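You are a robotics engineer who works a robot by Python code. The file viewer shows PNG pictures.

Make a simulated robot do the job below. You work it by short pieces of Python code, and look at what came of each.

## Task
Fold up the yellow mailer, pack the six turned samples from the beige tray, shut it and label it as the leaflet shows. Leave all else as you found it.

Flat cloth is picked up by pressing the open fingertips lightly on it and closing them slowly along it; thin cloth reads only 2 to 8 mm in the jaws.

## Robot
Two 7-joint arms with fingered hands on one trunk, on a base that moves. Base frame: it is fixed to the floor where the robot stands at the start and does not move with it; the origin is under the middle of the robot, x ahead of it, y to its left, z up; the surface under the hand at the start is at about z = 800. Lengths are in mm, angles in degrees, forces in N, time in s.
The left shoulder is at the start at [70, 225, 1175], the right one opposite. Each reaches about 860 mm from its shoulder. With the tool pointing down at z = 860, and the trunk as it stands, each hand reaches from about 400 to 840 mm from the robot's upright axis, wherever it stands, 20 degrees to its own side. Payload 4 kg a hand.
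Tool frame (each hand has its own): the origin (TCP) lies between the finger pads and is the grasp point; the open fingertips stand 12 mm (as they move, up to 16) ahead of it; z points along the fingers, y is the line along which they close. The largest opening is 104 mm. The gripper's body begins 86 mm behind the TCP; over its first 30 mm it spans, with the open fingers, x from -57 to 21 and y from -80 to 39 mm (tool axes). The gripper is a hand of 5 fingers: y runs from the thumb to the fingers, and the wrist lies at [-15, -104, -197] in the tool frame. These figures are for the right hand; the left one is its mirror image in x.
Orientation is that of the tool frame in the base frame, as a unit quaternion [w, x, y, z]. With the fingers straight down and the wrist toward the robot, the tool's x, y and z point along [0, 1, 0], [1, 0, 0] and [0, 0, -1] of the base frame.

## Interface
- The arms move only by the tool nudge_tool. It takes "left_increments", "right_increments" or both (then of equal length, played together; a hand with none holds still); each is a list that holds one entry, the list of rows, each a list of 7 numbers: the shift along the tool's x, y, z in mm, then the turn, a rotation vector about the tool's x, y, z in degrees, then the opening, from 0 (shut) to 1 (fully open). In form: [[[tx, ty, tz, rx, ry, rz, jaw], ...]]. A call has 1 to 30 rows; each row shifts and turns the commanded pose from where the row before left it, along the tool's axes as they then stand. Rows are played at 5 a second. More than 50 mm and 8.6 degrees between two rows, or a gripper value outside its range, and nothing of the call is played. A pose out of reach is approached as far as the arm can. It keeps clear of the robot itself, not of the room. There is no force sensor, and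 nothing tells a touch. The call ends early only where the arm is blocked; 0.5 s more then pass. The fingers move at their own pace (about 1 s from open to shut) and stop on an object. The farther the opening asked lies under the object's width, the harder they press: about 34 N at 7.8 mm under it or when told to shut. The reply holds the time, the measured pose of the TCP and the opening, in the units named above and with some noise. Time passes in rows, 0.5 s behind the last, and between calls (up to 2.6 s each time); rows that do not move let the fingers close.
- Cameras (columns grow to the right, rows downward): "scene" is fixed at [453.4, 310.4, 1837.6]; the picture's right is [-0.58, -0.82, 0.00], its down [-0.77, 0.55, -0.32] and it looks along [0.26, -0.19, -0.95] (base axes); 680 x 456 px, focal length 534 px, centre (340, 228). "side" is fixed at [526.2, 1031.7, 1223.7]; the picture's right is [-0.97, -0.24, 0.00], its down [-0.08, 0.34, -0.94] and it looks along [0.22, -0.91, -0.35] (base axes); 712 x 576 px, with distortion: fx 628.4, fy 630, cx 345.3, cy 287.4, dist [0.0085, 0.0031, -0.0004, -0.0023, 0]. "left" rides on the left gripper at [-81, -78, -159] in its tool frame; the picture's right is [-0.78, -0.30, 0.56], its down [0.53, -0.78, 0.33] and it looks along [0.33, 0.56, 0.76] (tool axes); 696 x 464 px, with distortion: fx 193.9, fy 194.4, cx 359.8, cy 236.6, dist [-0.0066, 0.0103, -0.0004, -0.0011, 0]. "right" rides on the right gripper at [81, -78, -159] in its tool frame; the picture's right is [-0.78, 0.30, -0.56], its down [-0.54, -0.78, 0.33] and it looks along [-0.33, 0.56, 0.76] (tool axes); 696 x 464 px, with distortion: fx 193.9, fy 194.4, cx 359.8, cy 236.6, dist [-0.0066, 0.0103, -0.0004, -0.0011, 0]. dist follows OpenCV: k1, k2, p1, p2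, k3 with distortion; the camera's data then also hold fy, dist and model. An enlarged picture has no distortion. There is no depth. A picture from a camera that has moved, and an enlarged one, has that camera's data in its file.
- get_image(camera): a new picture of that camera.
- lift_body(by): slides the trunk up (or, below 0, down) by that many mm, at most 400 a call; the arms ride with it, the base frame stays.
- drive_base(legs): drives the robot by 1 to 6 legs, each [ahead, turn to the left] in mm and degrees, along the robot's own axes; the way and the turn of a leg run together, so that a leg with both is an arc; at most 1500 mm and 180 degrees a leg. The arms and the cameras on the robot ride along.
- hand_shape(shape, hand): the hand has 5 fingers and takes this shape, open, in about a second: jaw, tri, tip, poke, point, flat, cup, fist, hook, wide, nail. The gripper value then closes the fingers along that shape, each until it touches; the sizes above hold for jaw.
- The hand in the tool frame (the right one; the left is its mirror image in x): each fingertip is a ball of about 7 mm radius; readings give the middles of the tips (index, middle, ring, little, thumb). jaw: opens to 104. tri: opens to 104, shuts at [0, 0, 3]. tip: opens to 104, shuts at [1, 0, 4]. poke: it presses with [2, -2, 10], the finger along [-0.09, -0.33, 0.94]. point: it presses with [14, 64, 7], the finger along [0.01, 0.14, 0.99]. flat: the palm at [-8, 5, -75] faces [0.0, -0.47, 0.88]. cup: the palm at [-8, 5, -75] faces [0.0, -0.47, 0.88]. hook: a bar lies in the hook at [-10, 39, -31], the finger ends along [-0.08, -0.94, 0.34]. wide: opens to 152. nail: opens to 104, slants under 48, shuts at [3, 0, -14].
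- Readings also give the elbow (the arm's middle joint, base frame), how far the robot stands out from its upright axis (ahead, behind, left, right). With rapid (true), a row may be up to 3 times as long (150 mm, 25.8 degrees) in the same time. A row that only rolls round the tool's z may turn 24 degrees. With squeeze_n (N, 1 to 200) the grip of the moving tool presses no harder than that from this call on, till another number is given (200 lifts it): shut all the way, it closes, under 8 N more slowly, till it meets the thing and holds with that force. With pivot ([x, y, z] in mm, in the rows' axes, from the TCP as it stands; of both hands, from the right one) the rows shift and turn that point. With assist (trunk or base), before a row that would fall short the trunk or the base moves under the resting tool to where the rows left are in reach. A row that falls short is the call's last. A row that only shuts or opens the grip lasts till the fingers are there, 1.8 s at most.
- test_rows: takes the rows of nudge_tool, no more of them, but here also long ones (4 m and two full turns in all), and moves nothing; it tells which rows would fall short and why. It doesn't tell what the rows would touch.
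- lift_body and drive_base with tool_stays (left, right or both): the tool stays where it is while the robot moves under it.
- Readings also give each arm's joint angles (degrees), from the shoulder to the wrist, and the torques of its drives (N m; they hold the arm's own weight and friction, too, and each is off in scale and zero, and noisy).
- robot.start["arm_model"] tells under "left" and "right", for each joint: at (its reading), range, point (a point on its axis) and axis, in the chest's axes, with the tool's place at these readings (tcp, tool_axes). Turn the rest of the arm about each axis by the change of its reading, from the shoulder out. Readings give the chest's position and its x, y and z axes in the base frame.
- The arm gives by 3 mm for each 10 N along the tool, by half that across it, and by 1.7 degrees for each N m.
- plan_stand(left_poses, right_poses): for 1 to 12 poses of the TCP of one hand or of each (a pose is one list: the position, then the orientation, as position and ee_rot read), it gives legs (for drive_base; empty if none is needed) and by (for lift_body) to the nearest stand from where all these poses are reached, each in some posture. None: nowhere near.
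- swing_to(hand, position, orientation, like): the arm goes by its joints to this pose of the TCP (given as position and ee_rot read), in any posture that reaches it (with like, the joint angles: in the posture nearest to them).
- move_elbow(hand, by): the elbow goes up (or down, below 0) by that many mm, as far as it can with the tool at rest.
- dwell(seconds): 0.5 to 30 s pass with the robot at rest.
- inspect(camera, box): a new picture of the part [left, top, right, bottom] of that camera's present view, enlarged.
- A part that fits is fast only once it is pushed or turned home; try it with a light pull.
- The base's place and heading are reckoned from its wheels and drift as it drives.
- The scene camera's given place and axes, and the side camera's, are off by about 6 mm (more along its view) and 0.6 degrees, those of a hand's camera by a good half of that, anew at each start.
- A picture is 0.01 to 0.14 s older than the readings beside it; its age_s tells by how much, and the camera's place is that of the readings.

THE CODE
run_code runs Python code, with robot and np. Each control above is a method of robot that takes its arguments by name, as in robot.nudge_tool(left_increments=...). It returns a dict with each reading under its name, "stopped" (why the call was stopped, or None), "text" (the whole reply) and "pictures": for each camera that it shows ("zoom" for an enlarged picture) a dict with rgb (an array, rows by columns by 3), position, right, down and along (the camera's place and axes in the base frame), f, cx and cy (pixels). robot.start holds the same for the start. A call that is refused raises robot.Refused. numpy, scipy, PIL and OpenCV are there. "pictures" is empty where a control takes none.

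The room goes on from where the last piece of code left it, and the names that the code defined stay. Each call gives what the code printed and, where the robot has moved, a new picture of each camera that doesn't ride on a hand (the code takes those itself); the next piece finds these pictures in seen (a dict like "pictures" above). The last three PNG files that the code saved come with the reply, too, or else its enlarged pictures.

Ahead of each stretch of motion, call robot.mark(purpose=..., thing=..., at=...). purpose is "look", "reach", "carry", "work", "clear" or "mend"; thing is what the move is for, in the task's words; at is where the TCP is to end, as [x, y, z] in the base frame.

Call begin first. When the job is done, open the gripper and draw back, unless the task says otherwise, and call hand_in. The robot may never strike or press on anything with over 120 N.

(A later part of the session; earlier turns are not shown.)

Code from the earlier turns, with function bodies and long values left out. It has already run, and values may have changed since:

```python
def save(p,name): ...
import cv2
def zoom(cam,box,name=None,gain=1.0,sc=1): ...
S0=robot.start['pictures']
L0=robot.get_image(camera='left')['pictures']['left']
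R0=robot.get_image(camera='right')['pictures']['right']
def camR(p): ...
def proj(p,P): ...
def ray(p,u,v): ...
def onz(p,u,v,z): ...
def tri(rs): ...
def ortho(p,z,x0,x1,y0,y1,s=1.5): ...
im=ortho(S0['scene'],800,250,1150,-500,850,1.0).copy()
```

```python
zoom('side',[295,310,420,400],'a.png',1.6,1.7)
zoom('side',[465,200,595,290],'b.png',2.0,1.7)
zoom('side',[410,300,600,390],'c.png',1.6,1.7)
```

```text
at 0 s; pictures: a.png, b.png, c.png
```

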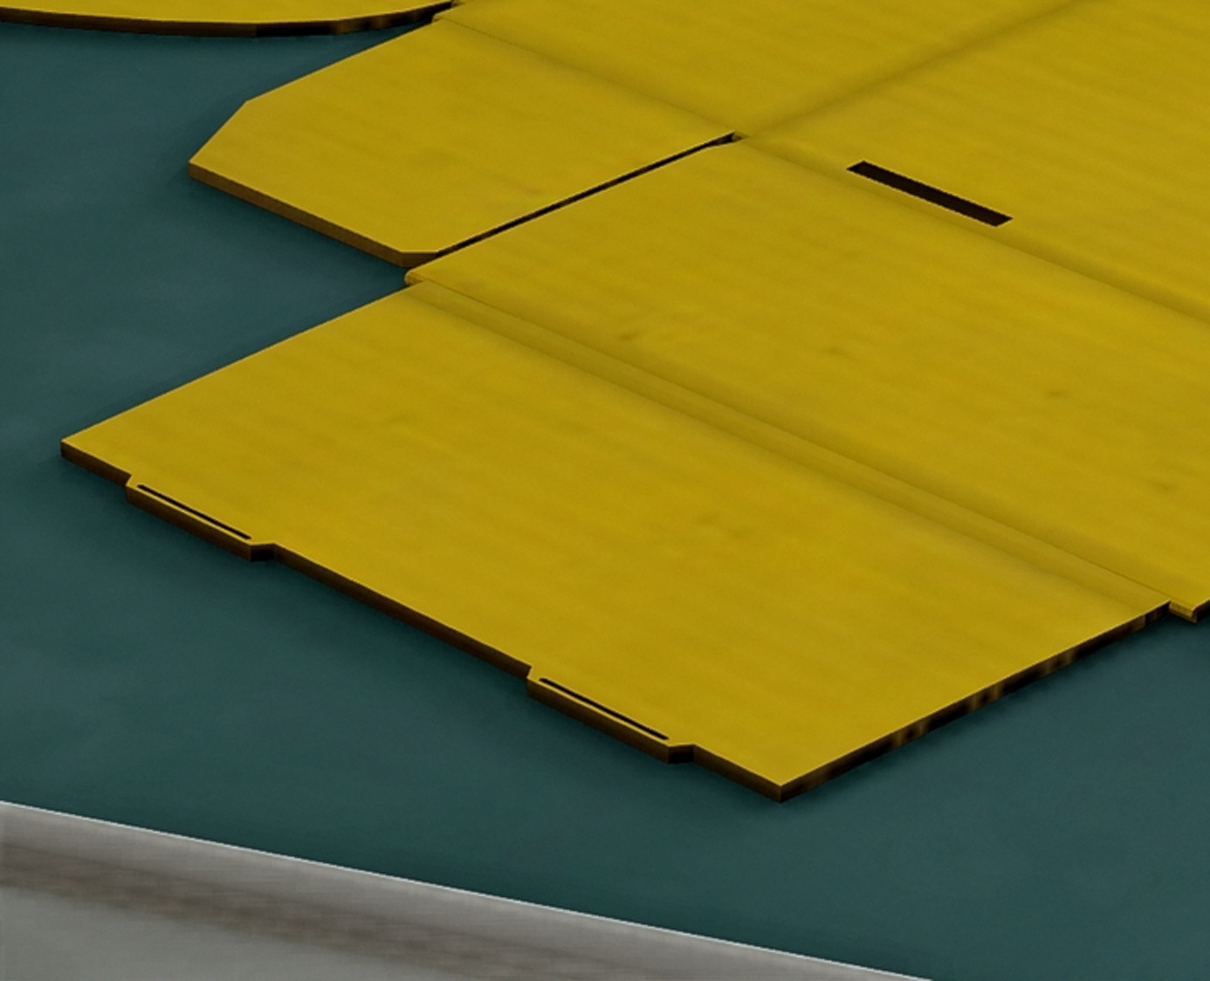

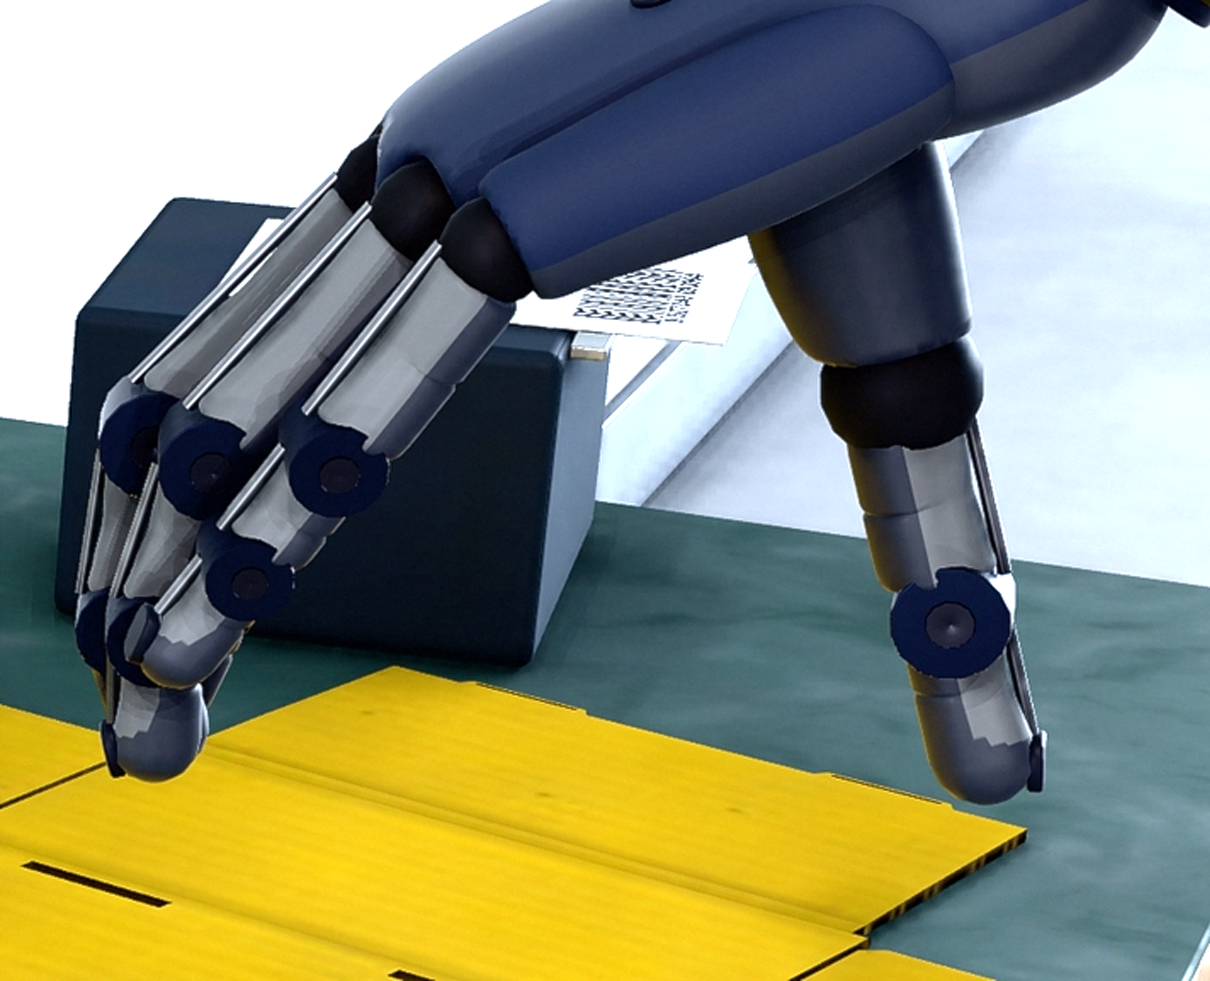

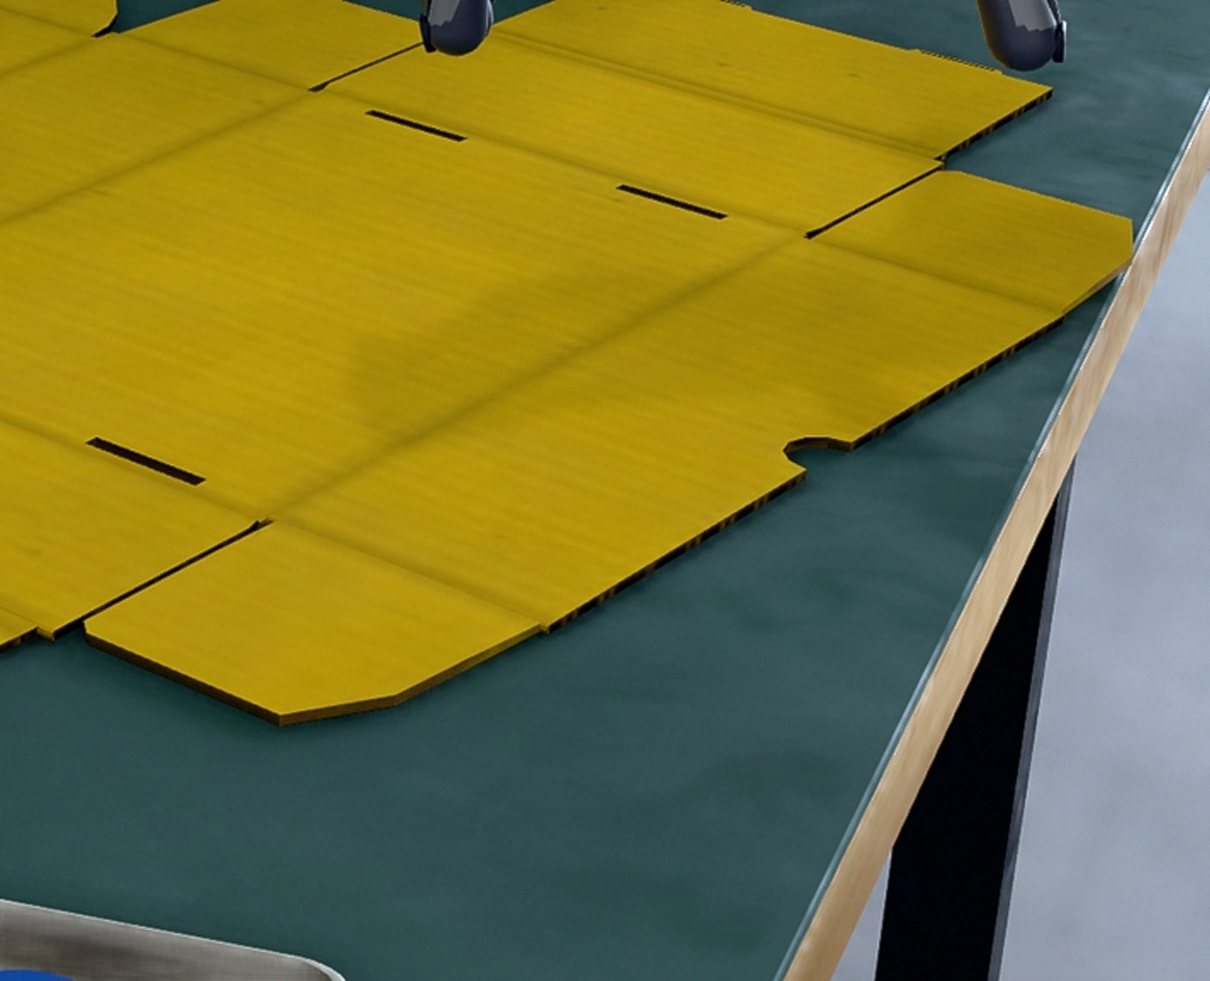

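```python
def mosaic(cam,box,k=3):
    # sharp undistorted picture of the box at k times
    l,t,r_,b=box; tiles=[]
    W,H={'scene':(680,456),'side':(712,576),'left':(696,464),'right':(696,464)}[cam]
    tw,th=W/k,H/k
    nx=int(np.ceil((r_-l)/(tw*0.9))); ny=int(np.ceil((b-t)/(th*0.9)))
    for i in range(nx):
        for j in range(ny):
            x0=l+(r_-l-tw)*i/max(nx-1,1); y0=t+(b-t-th)*j/max(ny-1,1)
            x0=min(max(x0,0),W-tw); y0=min(max(y0,0),H-th)
            tiles.append(zoom(cam,[int(x0),int(y0),int(x0+tw),int(y0+th)]))
    return tiles
def orthoT(tiles,P):
    sh=P.shape[:2]; out=np.zeros(sh+(3,),np.uint8); best=np.full(sh,-1e9)
    for p in tiles:
        uv=proj(p,P.reshape(-1,3)).astype(np.float32); u=uv[:,0].reshape(sh); v=uv[:,1].reshape(sh)
        h,w=p['rgb'].shape[:2]; m=np.minimum(np.minimum(u,w-1-u),np.minimum(v,h-1-v))
        im=cv2.remap(p['rgb'],u-0.5,v-0.5,cv2.INTER_CUBIC); k=(m>best)&(m>0); out[k]=im[k]; best[k]=m[k]
    return out
T0={'scene':mosaic('scene',[260,80,600,360],4),'side':mosaic('side',[255,230,600,400],4),'left':mosaic('left',[310,0,696,330],3),'right':mosaic('right',[0,0,400,350],3)}
print({k:len(v) for k,v in T0.items()})
print({a:b for a,b in T0['left'][0].items() if a!='rgb'})
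def grid(o,th,u0,u1,v0,v1,z,s):
    # u: to the right of the blank (as seen from the robot), v: away from the robot
    ev=np.array([np.cos(np.radians(th)),np.sin(np.radians(th)),0]); eu=np.array([ev[1],-ev[0],0])
    U,V=np.meshgrid(np.arange(u0,u1,1/s),np.arange(v1,v0,-1/s))
    return np.array([o[0],o[1],z])+U[...,None]*eu+V[...,None]*ev
G=grid([571,4],-31,-320,320,-180,400,803,2)
O={k:orthoT(v,G) for k,v in T0.items()}
save(np.clip(O['scene']*1.4,0,255).astype(np.uint8),'a.png')
save(np.clip(np.vstack([np.hstack([O['scene'],O['side']]),np.hstack([O['left'],O['right']])])*1.4,0,255).astype(np.uint8)[::2,::2],'b.png')
```

```text
{'scene': 9, 'side': 6, 'left': 6, 'right': 6}
{'position': array([ 395.6,   83.7, 1100.7]), 'right': array([-0.2954, -0.7761, -0.5572]), 'down': array([-0.7764,  0.5349, -0.3332]), 'along': array([ 0.5566,  0.3343, -0.7605]), 'f': 582.7, 'cx': 149.3, 'cy': 698.5, 'age_s': 0.042}
at 0 s; pictures: a.png, b.png
```

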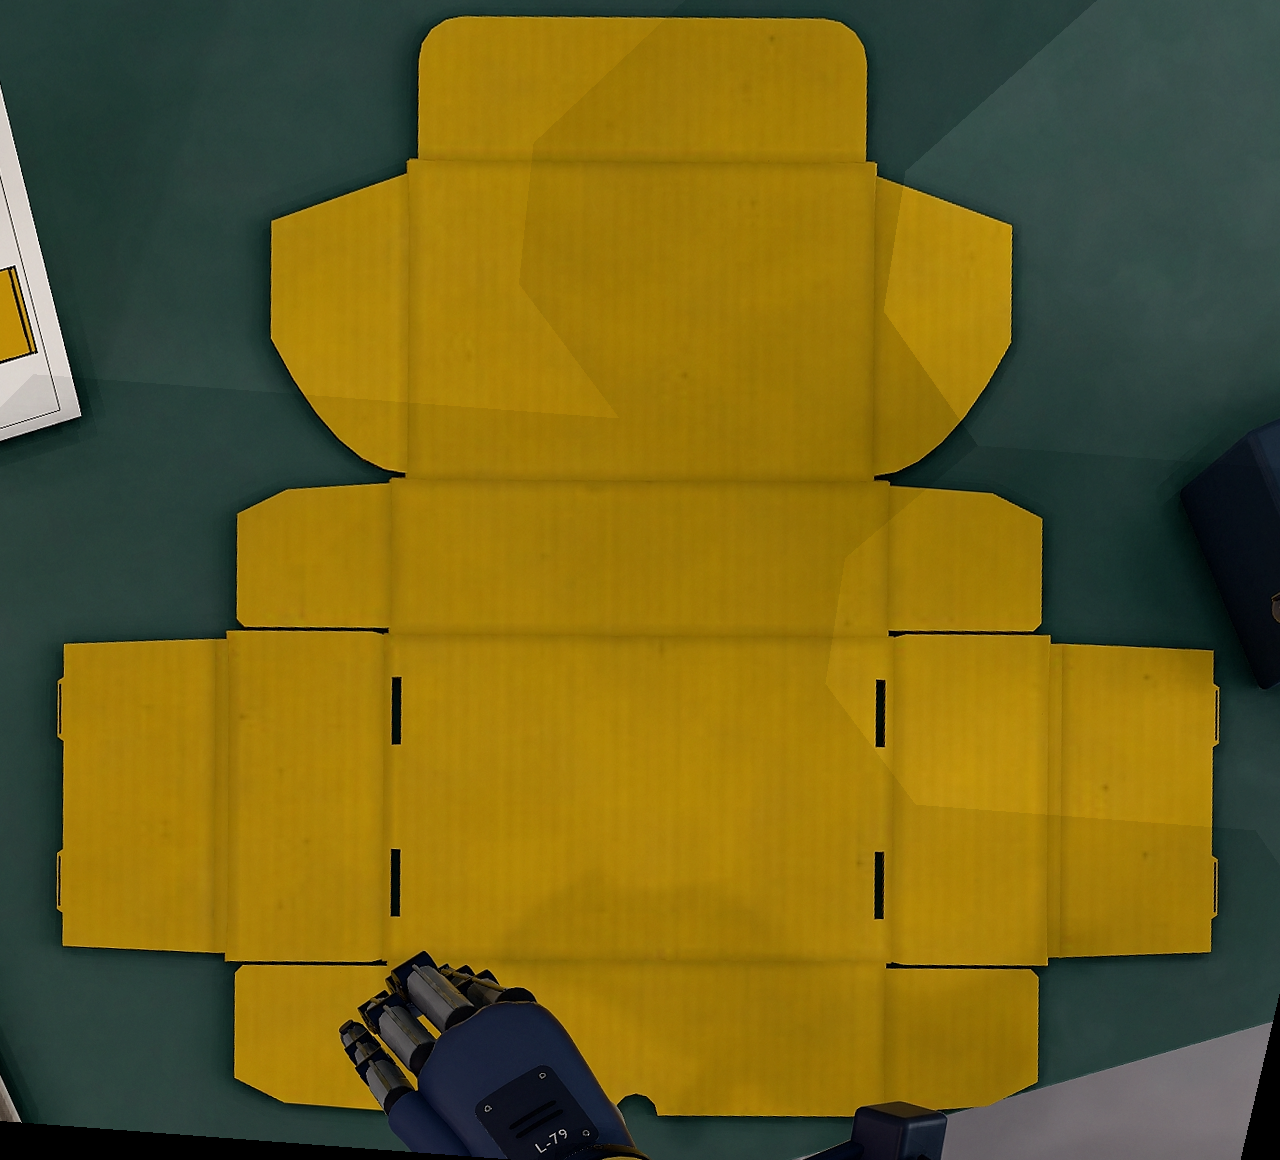

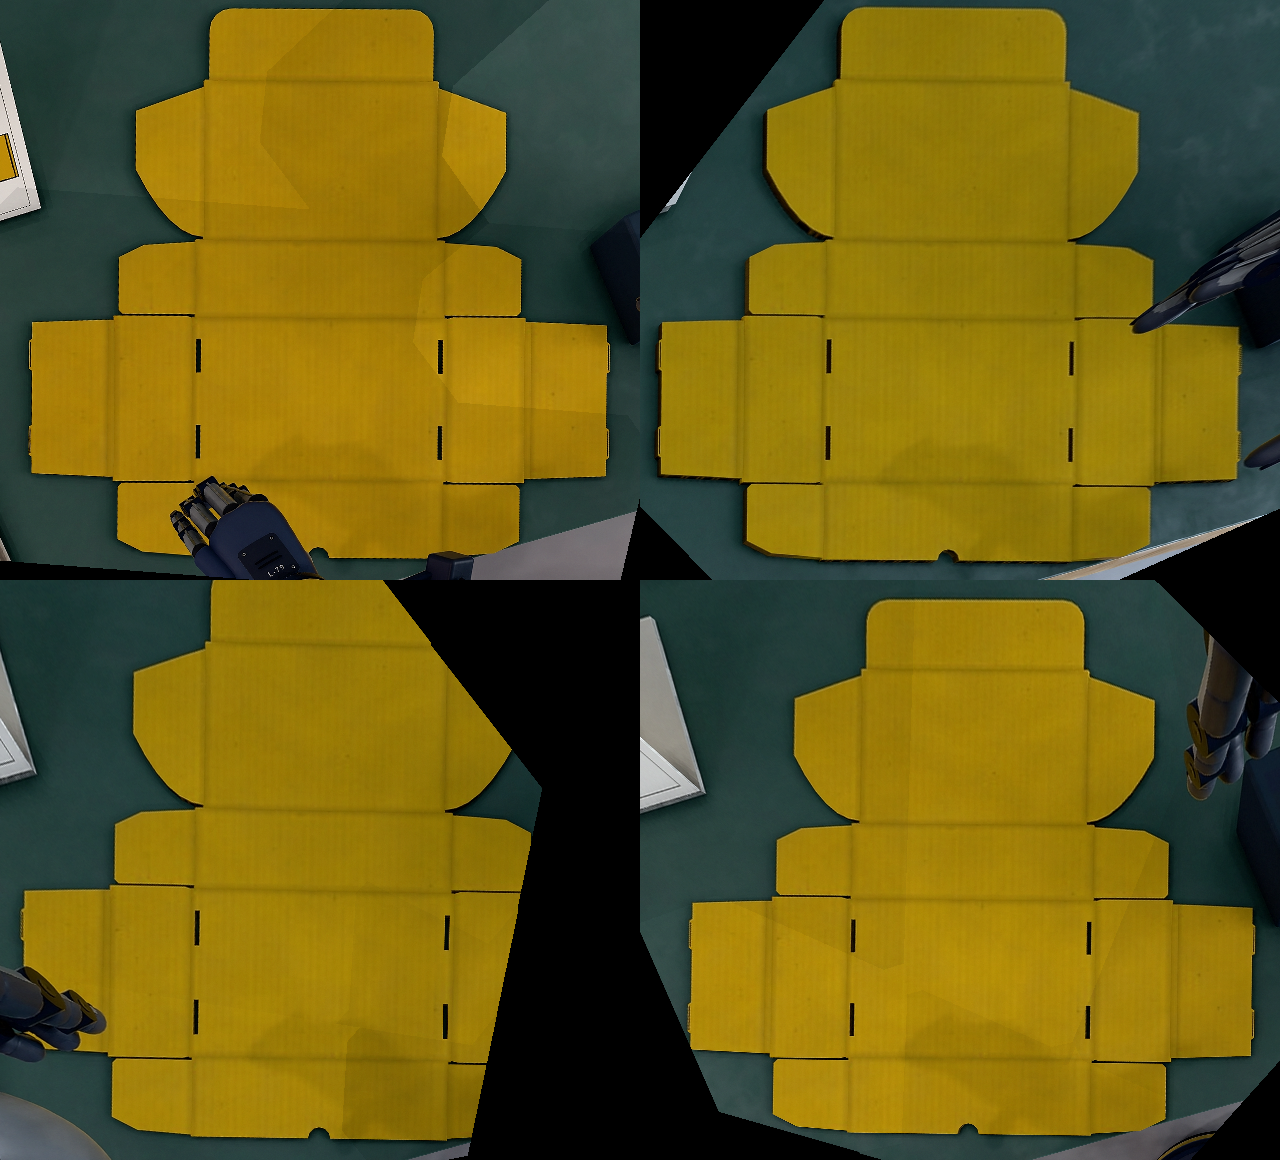

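```python
from scipy.spatial.transform import Rotation as Rot
from scipy.optimize import least_squares
def q2R(q): return Rot.from_quat([q[1],q[2],q[3],q[0]]).as_matrix()
def R2q(R):
    q=Rot.from_matrix(R).as_quat(); return [float(q[3]),float(q[0]),float(q[1]),float(q[2])]
def ymask(im):
    f=im.astype(np.float32); return np.clip(((f[...,0]-f[...,2])/(f[...,0]+f[...,2]+20)-0.1)*2.5,0,1)*np.clip(f[...,0]/70,0,1)
feat=[(396,710),(395,882),(880,713),(879,885),(272,221),(1012,226),(237,513),(1042,519),(64,645),(1213,651),(63,945),(1211,952),(637,1098),(410,165),(875,168),(402,476),(880,479),(227,633),(1048,637),(232,963),(1042,967),(430,30),(855,32)]
M={k:cv2.GaussianBlur(ymask(v),(0,0),1) for k,v in O.items()}
obs={k:{} for k in O}
for i,(u,v) in enumerate(feat):
    h=24 if i>3 else 44
    if v-h<0: h=v-1
    tp=M['scene'][v-h:v+h+1,u-h:u+h+1]
    for k in O:
        if k=='scene': obs[k][i]=(u,v); continue
        s=50; P=cv2.copyMakeBorder(M[k],100,100,100,100,cv2.BORDER_CONSTANT)
        c=cv2.matchTemplate(P[v+100-h-s:v+100+h+s+1,u+100-h-s:u+100+h+s+1],tp,cv2.TM_CCOEFF_NORMED)
        _,mx,_,(a,b)=cv2.minMaxLoc(c)
        if mx>0.9 and 0<a<2*s and 0<b<2*s:
            da=(c[b,a-1]-c[b,a+1])/2/(c[b,a-1]-2*c[b,a]+c[b,a+1]); db=(c[b-1,a]-c[b+1,a])/2/(c[b-1,a]-2*c[b,a]+c[b+1,a])
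            obs[k][i]=(u+a-s+da,v+b-s+db)
for k in obs: print(k,{i:(round(p[0]-feat[i][0],1),round(p[1]-feat[i][1],1)) for i,p in obs[k].items()})
def tips(r,h): return np.array(r[h+'_position'])+np.array(r[h+'_fingertips'])@q2R(r[h+'_ee_rot']).T
def drawtips(p,r,sc=2,gain=2):
    im=cv2.resize(np.clip(p['rgb']*float(gain),0,255).astype(np.uint8),None,fx=sc,fy=sc,interpolation=cv2.INTER_CUBIC)
    for h in ('left','right'):
        for t in tips(r,h):
            uv=proj(p,t)[0]*sc; d=np.dot(t-p['position'],p['along'])
            if d>10 and np.abs(uv).max()<1e4: cv2.circle(im,(int(uv[0]),int(uv[1])),int(7*p['f']/d*sc),(255,0,0),1)
    return im
za=zoom('side',[470,200,590,290]); zb=zoom('side',[495,130,600,215]); zc=zoom('scene',[570,185,680,275])
save(drawtips(za,robot.start,1.5),'a.png');save(drawtips(zb,robot.start,1.5),'b.png');save(drawtips(zc,robot.start,1.5),'c.png')
```

```text
scene {0: (0, 0), 1: (0, 0), 2: (0, 0), 3: (0, 0), 4: (0, 0), 5: (0, 0), 6: (0, 0), 7: (0, 0), 8: (0, 0), 9: (0, 0), 10: (0, 0), 11: (0, 0), 12: (0, 0), 13: (0, 0), 14: (0, 0), 15: (0, 0), 16: (0, 0), 17: (0, 0), 18: (0, 0), 19: (0, 0), 20: (0, 0), 21: (0, 0), 22: (0, 0)}
side {0: (np.float32(-19.0), np.float32(1.4)), 1: (np.float32(-19.8), np.float32(2.9)), 2: (np.float32(-17.6), np.float32(3.1)), 3: (np.float32(-18.3), np.float32(3.9)), 4: (np.float32(-1.9), np.float32(-47.0)), 5: (np.float32(-22.1), np.float32(-43.0)), 6: (np.float32(-21.3), np.float32(1.1)), 7: (np.float32(21.0), np.float32(18.0)), 8: (np.float32(-21.4), np.float32(0.3)), 9: (np.float32(13.0), np.float32(-26.0)), 10: (np.float32(-22.6), np.float32(3.2)), 11: (np.float32(-18.3), np.float32(6.2)), 12: (np.float32(-19.8), np.float32(5.8)), 13: (np.float32(-19.0), np.float32(-1.0)), 14: (np.float32(20.7), np.float32(-18.0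)), 15: (np.float32(-20.0), np.float32(0.7)), 16: (np.float32(-18.3), np.float32(2.7)), 17: (np.float32(-23.2), np.float32(0.8)), 19: (np.float32(-22.6), np.float32(3.4)), 20: (np.float32(-18.7), np.float32(5.5)), 21: (np.float32(-23.9), np.float32(-43.0)), 22: (np.float32(11.0), np.float32(-32.0))}
left {0: (np.float32(-2.6), np.float32(-15.3)), 1: (np.float32(-3.8), np.float32(-9.1)), 2: (np.float32(13.0), np.float32(-8.1)), 3: (np.float32(11.0), np.float32(-2.9)), 4: (np.float32(-4.6), np.float32(-37.2)), 5: (np.float32(3.0), np.float32(39.0)), 6: (np.float32(-38.0), np.float32(-44.0)), 7: (np.float32(19.5), np.float32(-13.1)), 8: (np.float32(-16.1), np.float32(-22.9)), 12: (np.float32(2.7), np.float32(0.9)), 13: (np.float32(2.5), np.float32(-37.2)), 14: (np.float32(-5.2), np.float32(-23.7)), 15: (np.float32(-0.6), np.float32(-23.9)), 16: (np.float32(15.8), np.float32(-15.8)), 17: (np.float32(-8.1), np.float32(-20.8)), 18: (np.float32(25.0), np.float32(-8.0)), 19: (np.float32(-47.0), np.float32(11.0)), 20: (np.float32(-33.0), np.float32(-14.0)), 21: (np.float32(-39.0), np.float32(-25.1)), 22: (np.float32(18.0), np.float32(45.0))}
right {0: (np.float32(29.5), np.float32(0.5)), 1: (np.float32(28.2), np.float32(-3.8)), 2: (np.float32(17.4), np.float32(2.3)), 3: (np.float32(16.3), np.float32(-1.5)), 4: (np.float32(37.0), np.float32(14.9)), 5: (np.float32(-28.1), np.float32(-42.0)), 6: (np.float32(27.1), np.float32(-33.0)), 7: (np.float32(4.9), np.float32(-41.0)), 8: (np.float32(40.1), np.float32(1.1)), 9: (np.float32(41.0), np.float32(-8.6)), 10: (np.float32(37.7), np.float32(-7.5)), 11: (np.float32(10.3), np.float32(-0.8)), 12: (np.float32(21.0), np.float32(-6.7)), 13: (np.float32(3.0), np.float32(-15.0)), 14: (np.float32(22.1), np.float32(16.8)), 15: (np.float32(32.2),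 np.float32(7.7)), 16: (np.float32(20.1), np.float32(8.4)), 17: (np.float32(35.3), np.float32(2.2)), 18: (np.float32(15.0), np.float32(4.5)), 19: (np.float32(-34.0), np.float32(30.0)), 20: (np.float32(45.4), np.float32(25.0)), 21: (np.float32(11.0), np.float32(-13.0)), 22: (np.float32(6.7), np.float32(-24.0))}
at 0 s; pictures: a.png, b.png, c.png
```

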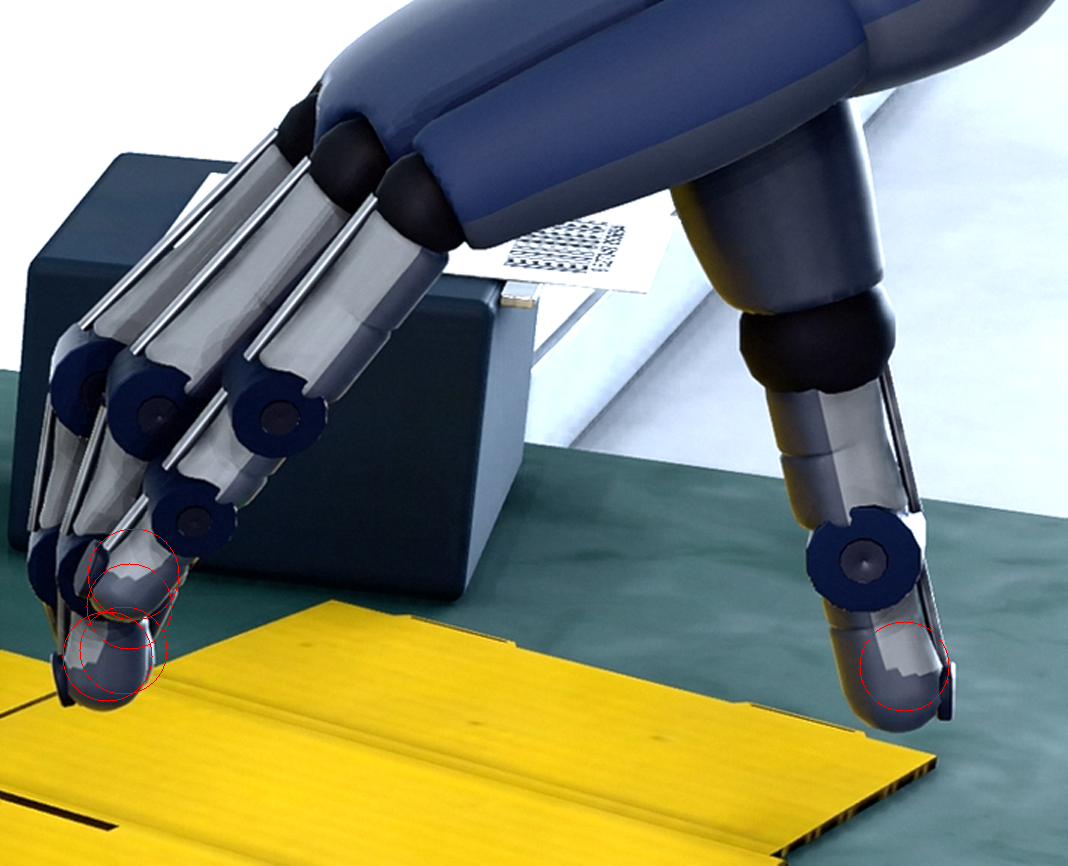

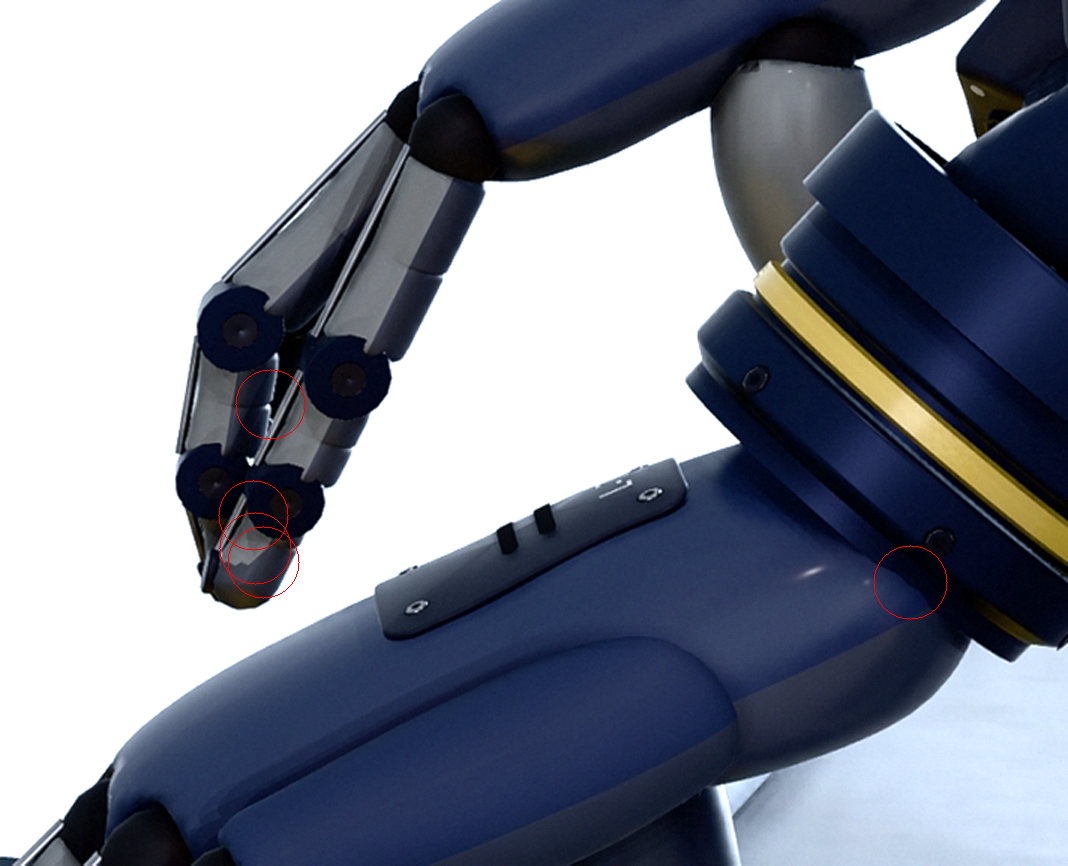

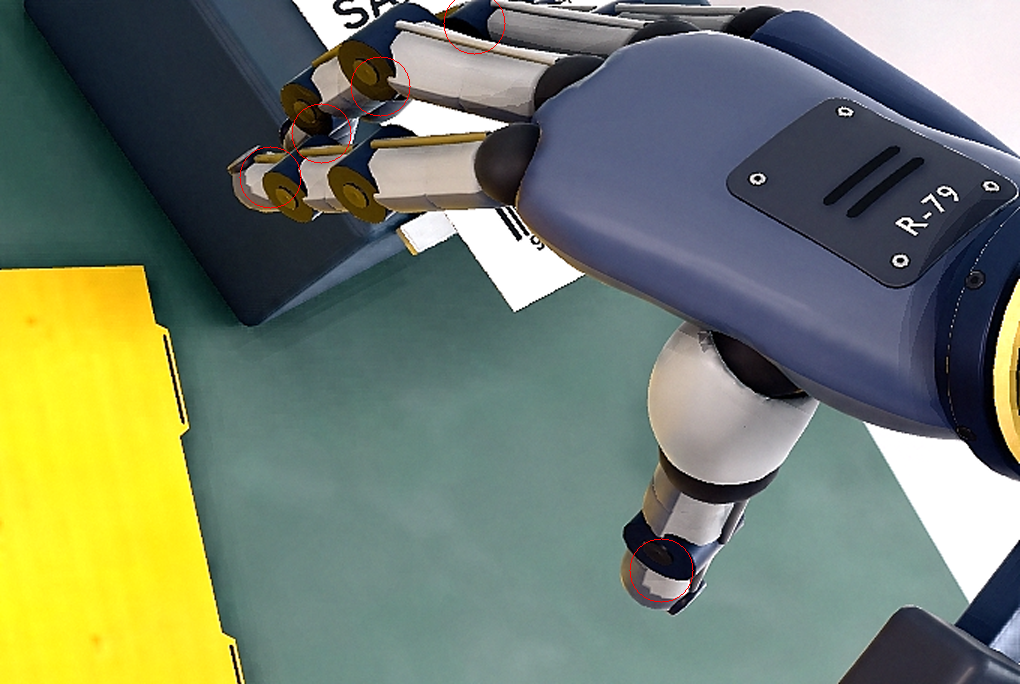

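```python
good={'scene':list(range(21)),'side':[0,1,2,3,6,8,10,11,12,13,15,16,17,19,20],'left':[0,1,2,3,4,7,8,12,13,15,16,17],'right':[0,1,2,3,4,8,10,11,12,14,15,16,17,18]}
def G2w(u,v): return G[0,0]+(G[0,1]-G[0,0])*u+(G[1,0]-G[0,0])*v
cams0={k:T0[k][0] for k in T0}
# observation = direction in the nominal camera frame
OB=[]
for k in good:
    for i in good[k]:
        w=G2w(*obs[k][i]); q=camR(cams0[k])@(w-cams0[k]['position']); OB.append((k,i,q[:2]/q[2],1.2 if k=='side' and i in(6,8,10,17,19,12) else 0.5))
FT=[]
def nd(p,u,v): return np.array([(u-p['cx'])/p['f'],(v-p['cy'])/p['f']])
tl=tips(robot.start,'left'); tr=tips(robot.start,'right')
FT=[('side',tl[4],nd(za,892/1.5,680/1.5)),('side',tl[2],nd(za,106/1.5,667/1.5)),('side',tl[3],nd(za,130/1.5,582/1.5)),('side',tr[0],nd(zb,247/1.5,571/1.5)),('scene',tr[4],nd(zc,657/1.5,577/1.5)),('scene',tr[0],nd(zc,264/1.5,180/1.5))]
names=['scene','side','left','right']; ids=list(range(21))
def unpack(x):
    C={k:(cams0[k]['position']+x[6*j:6*j+3],Rot.from_rotvec(np.radians(x[6*j+3:6*j+6])).as_matrix()@camR(cams0[k])) for j,k in enumerate(names)}
    return C,x[24],x[25:].reshape(-1,2)
def res(x):
    C,z,P=unpack(x); r=[]
    for k,i,d,s in OB:
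        q=C[k][1]@(np.r_[P[i],z]-C[k][0]); r+=list((q[:2]/q[2]-d)*q[2]/s*(2 if k=='side' else 1))
    for k,w,d in FT:
        q=C[k][1]@(w-C[k][0]); r+=list((q[:2]/q[2]-d)*q[2]/1.2)
    for j,k in enumerate(names):
        a,b=(5,0.45) if j<2 else (3,0.3)
        r+=list(x[6*j:6*j+3]/a)+list(x[6*j+3:6*j+6]/b)
    return np.array(r)
x0=np.r_[np.zeros(24),803,np.array([G2w(*feat[i])[:2] for i in ids]).ravel()]
so=least_squares(res,x0,loss='soft_l1'); print(np.round(so.x[:24].reshape(4,6),2),so.x[24],np.sqrt(np.mean(res(so.x)**2)))
print(np.round(res(so.x)[-36:-24],1)); print(np.round(np.abs(res(so.x)[:-36]).max(),1))
print(np.round(so.x[25:].reshape(-1,2)-x0[25:].reshape(-1,2),1)[:4])
cov=np.linalg.inv(so.jac.T@so.jac); print(np.sqrt(np.diag(cov))[24:29])
```

```text
[[ 3.41  1.69  7.33  0.08 -0.09 -0.22]
 [ 1.55 -7.11 -1.6  -0.05 -0.19 -0.  ]
 [ 4.62  1.44 -6.96  0.43 -0.17  0.17]
 [-0.85  3.93  7.52 -0.32 -0.02 -0.09]] 801.6977103101323 0.5026334232547827
[ 1.  -0.3 -1.1 -0.  -0.7  0.3  0.7 -0.4 -0.6 -0.8  0.   0.7]
1.3
[[ 2.8 -0.4]
 [ 2.4  0.2]
 [ 0.9 -1.5]
 [ 0.7 -0.9]]
[0.99656789 1.20236124 1.85689766 1.00478015 1.90914985]
at 0 s; pictures: none, as the robot has not moved
```

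```python
CORR={}
def setcorr(x):
    for j,k in enumerate(names):
        CORR[k]=(camR(cams0[k])@x[6*j:6*j+3],Rot.from_rotvec(np.radians(x[6*j+3:6*j+6])).as_matrix())
setcorr(so.x)
def fix(p,cam):
    p=dict(p); R=camR(p); p['position']=np.array(p['position'])+R.T@CORR[cam][0]; R2=CORR[cam][1]@R
    p['right'],p['down'],p['along']=R2; p['cam']=cam; return p
def zoom(cam,box,name=None,gain=1.0,sc=1):
    r=robot.inspect(camera=cam,box=[int(b) for b in box]); p=fix(r['pictures']['zoom'],cam)
    if name:
        im=np.clip(p['rgb'].astype(float)*gain,0,255).astype(np.uint8)
        if sc!=1: im=cv2.resize(im,None,fx=sc,fy=sc,interpolation=cv2.INTER_CUBIC)
        save(im,name)
    return p
def pic(cam,name=None,gain=1.5,sc=2):
    p=fix(robot.get_image(camera=cam)['pictures'][cam],cam)
    if name: save(cv2.resize(np.clip(p['rgb']*float(gain),0,255).astype(np.uint8),None,fx=sc,fy=sc,interpolation=cv2.INTER_CUBIC),name)
    return p
P=so.x[25:].reshape(-1,2)
c=P[:4].mean(0); eu=(P[2]+P[3]-P[0]-P[1]); print(c,np.degrees(np.arctan2(eu[0],-eu[1])),np.linalg.norm(eu)/2)
th0=np.degrees(np.arctan2(eu[0],-eu[1]))
G1=grid(c,th0,-320,320,-180,400,801.7,2)
im=np.clip(orthoT([fix(t,'scene') for t in T0['scene']],G1)*1.4,0,255).astype(np.uint8)
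g=im.astype(float)[...,0]
from scipy.signal import find_peaks
pu=g[760:840].mean(0); pv=g[:,700:800].mean(1)
from scipy.ndimage import gaussian_filter1d as gf
def prof(a,f):
    s=gf(a,1.5); d=np.abs(np.gradient(s)); print(' edges',[round(f(i),1) for i in find_peaks(d,height=12)[0]]); print(' creases',[round(f(i),1) for i in find_peaks(gf(a,12)-s,height=3)[0] if a[i]>150])
fu=lambda i:i/2-320; fv=lambda i:400-i/2
for nm,a,f in [('u mid',pu,fu),('v',pv,fv),('u back ears',g[540:600].mean(0),fu),('u lid',g[240:320].mean(0),fu),('u tuck',g[80:130].mean(0),fu),('u slots',g[690:730].mean(0),fu),('v side',g[:,930:1000].mean(1),fv),('v inner',g[:,1190:1205].mean(1),fv),('v slots',g[:,882:886].mean(1),fv)]:
    print(nm); prof(a,f)
for u in range(-300,301,50): cv2.line(im,(2*(u+320),0),(2*(u+320),1160),(255,255,255),1); cv2.putText(im,str(u),(2*(u+320),12),0,.45,(255,0,0))
for v in range(-150,400,50): cv2.line(im,(0,2*(400-v)),(1280,2*(400-v)),(255,255,255),1); cv2.putText(im,str(v),(0,2*(400-v)),0,.45,(255,0,0))
save(im,'a.png')
zoom('scene',[100,265,300,456],'b.png',1.5,2); zoom('side',[240,390,450,570],'c.png',1.5,1.6)
```

```text
[574.42631067   3.74218446] -31.584001215525195 243.90208600974123
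u mid
 edges [np.float64(-290.0), np.float64(289.5)]
 creases [np.float64(-127.5), np.float64(207.0), np.float64(214.0)]
v
 edges [np.float64(393.0), np.float64(-160.0)]
 creases []
u back ears
 edges [np.float64(-203.0), np.float64(203.0)]
 creases []
u lid
 edges [np.float64(-186.5), np.float64(186.5)]
 creases [np.float64(-314.5), np.float64(-117.0)]
u tuck
 edges [np.float64(-113.0), np.float64(113.0)]
 creases []
u slots
 edges [np.float64(-293.0), np.float64(-290.5), np.float64(-124.5), np.float64(-120.0), np.float64(119.5), np.float64(124.0), np.float64(290.5), np.float64(293.0)]
 creases [np.float64(207.0), np.float64(214.0)]
v side
 edges [np.float64(155.5), np.float64(85.0), np.float64(83.0), np.float64(-83.0), np.float64(-85.0), np.float64(-155.5)]
 creases [np.float64(-6.0)]
v inner
 edges [np.float64(76.5), np.float64(-76.5), np.float64(-123.0)]
 creases [np.float64(-14.0)]
v slots
 edges [np.float64(312.5), np.float64(163.5), np.float64(160.5), np.float64(60.0), np.float64(26.5), np.float64(-26.5), np.float64(-60.0), np.float64(-153.5)]
 creases [np.float64(-81.5)]
at 0 s; pictures: a.png, b.png, c.png
```

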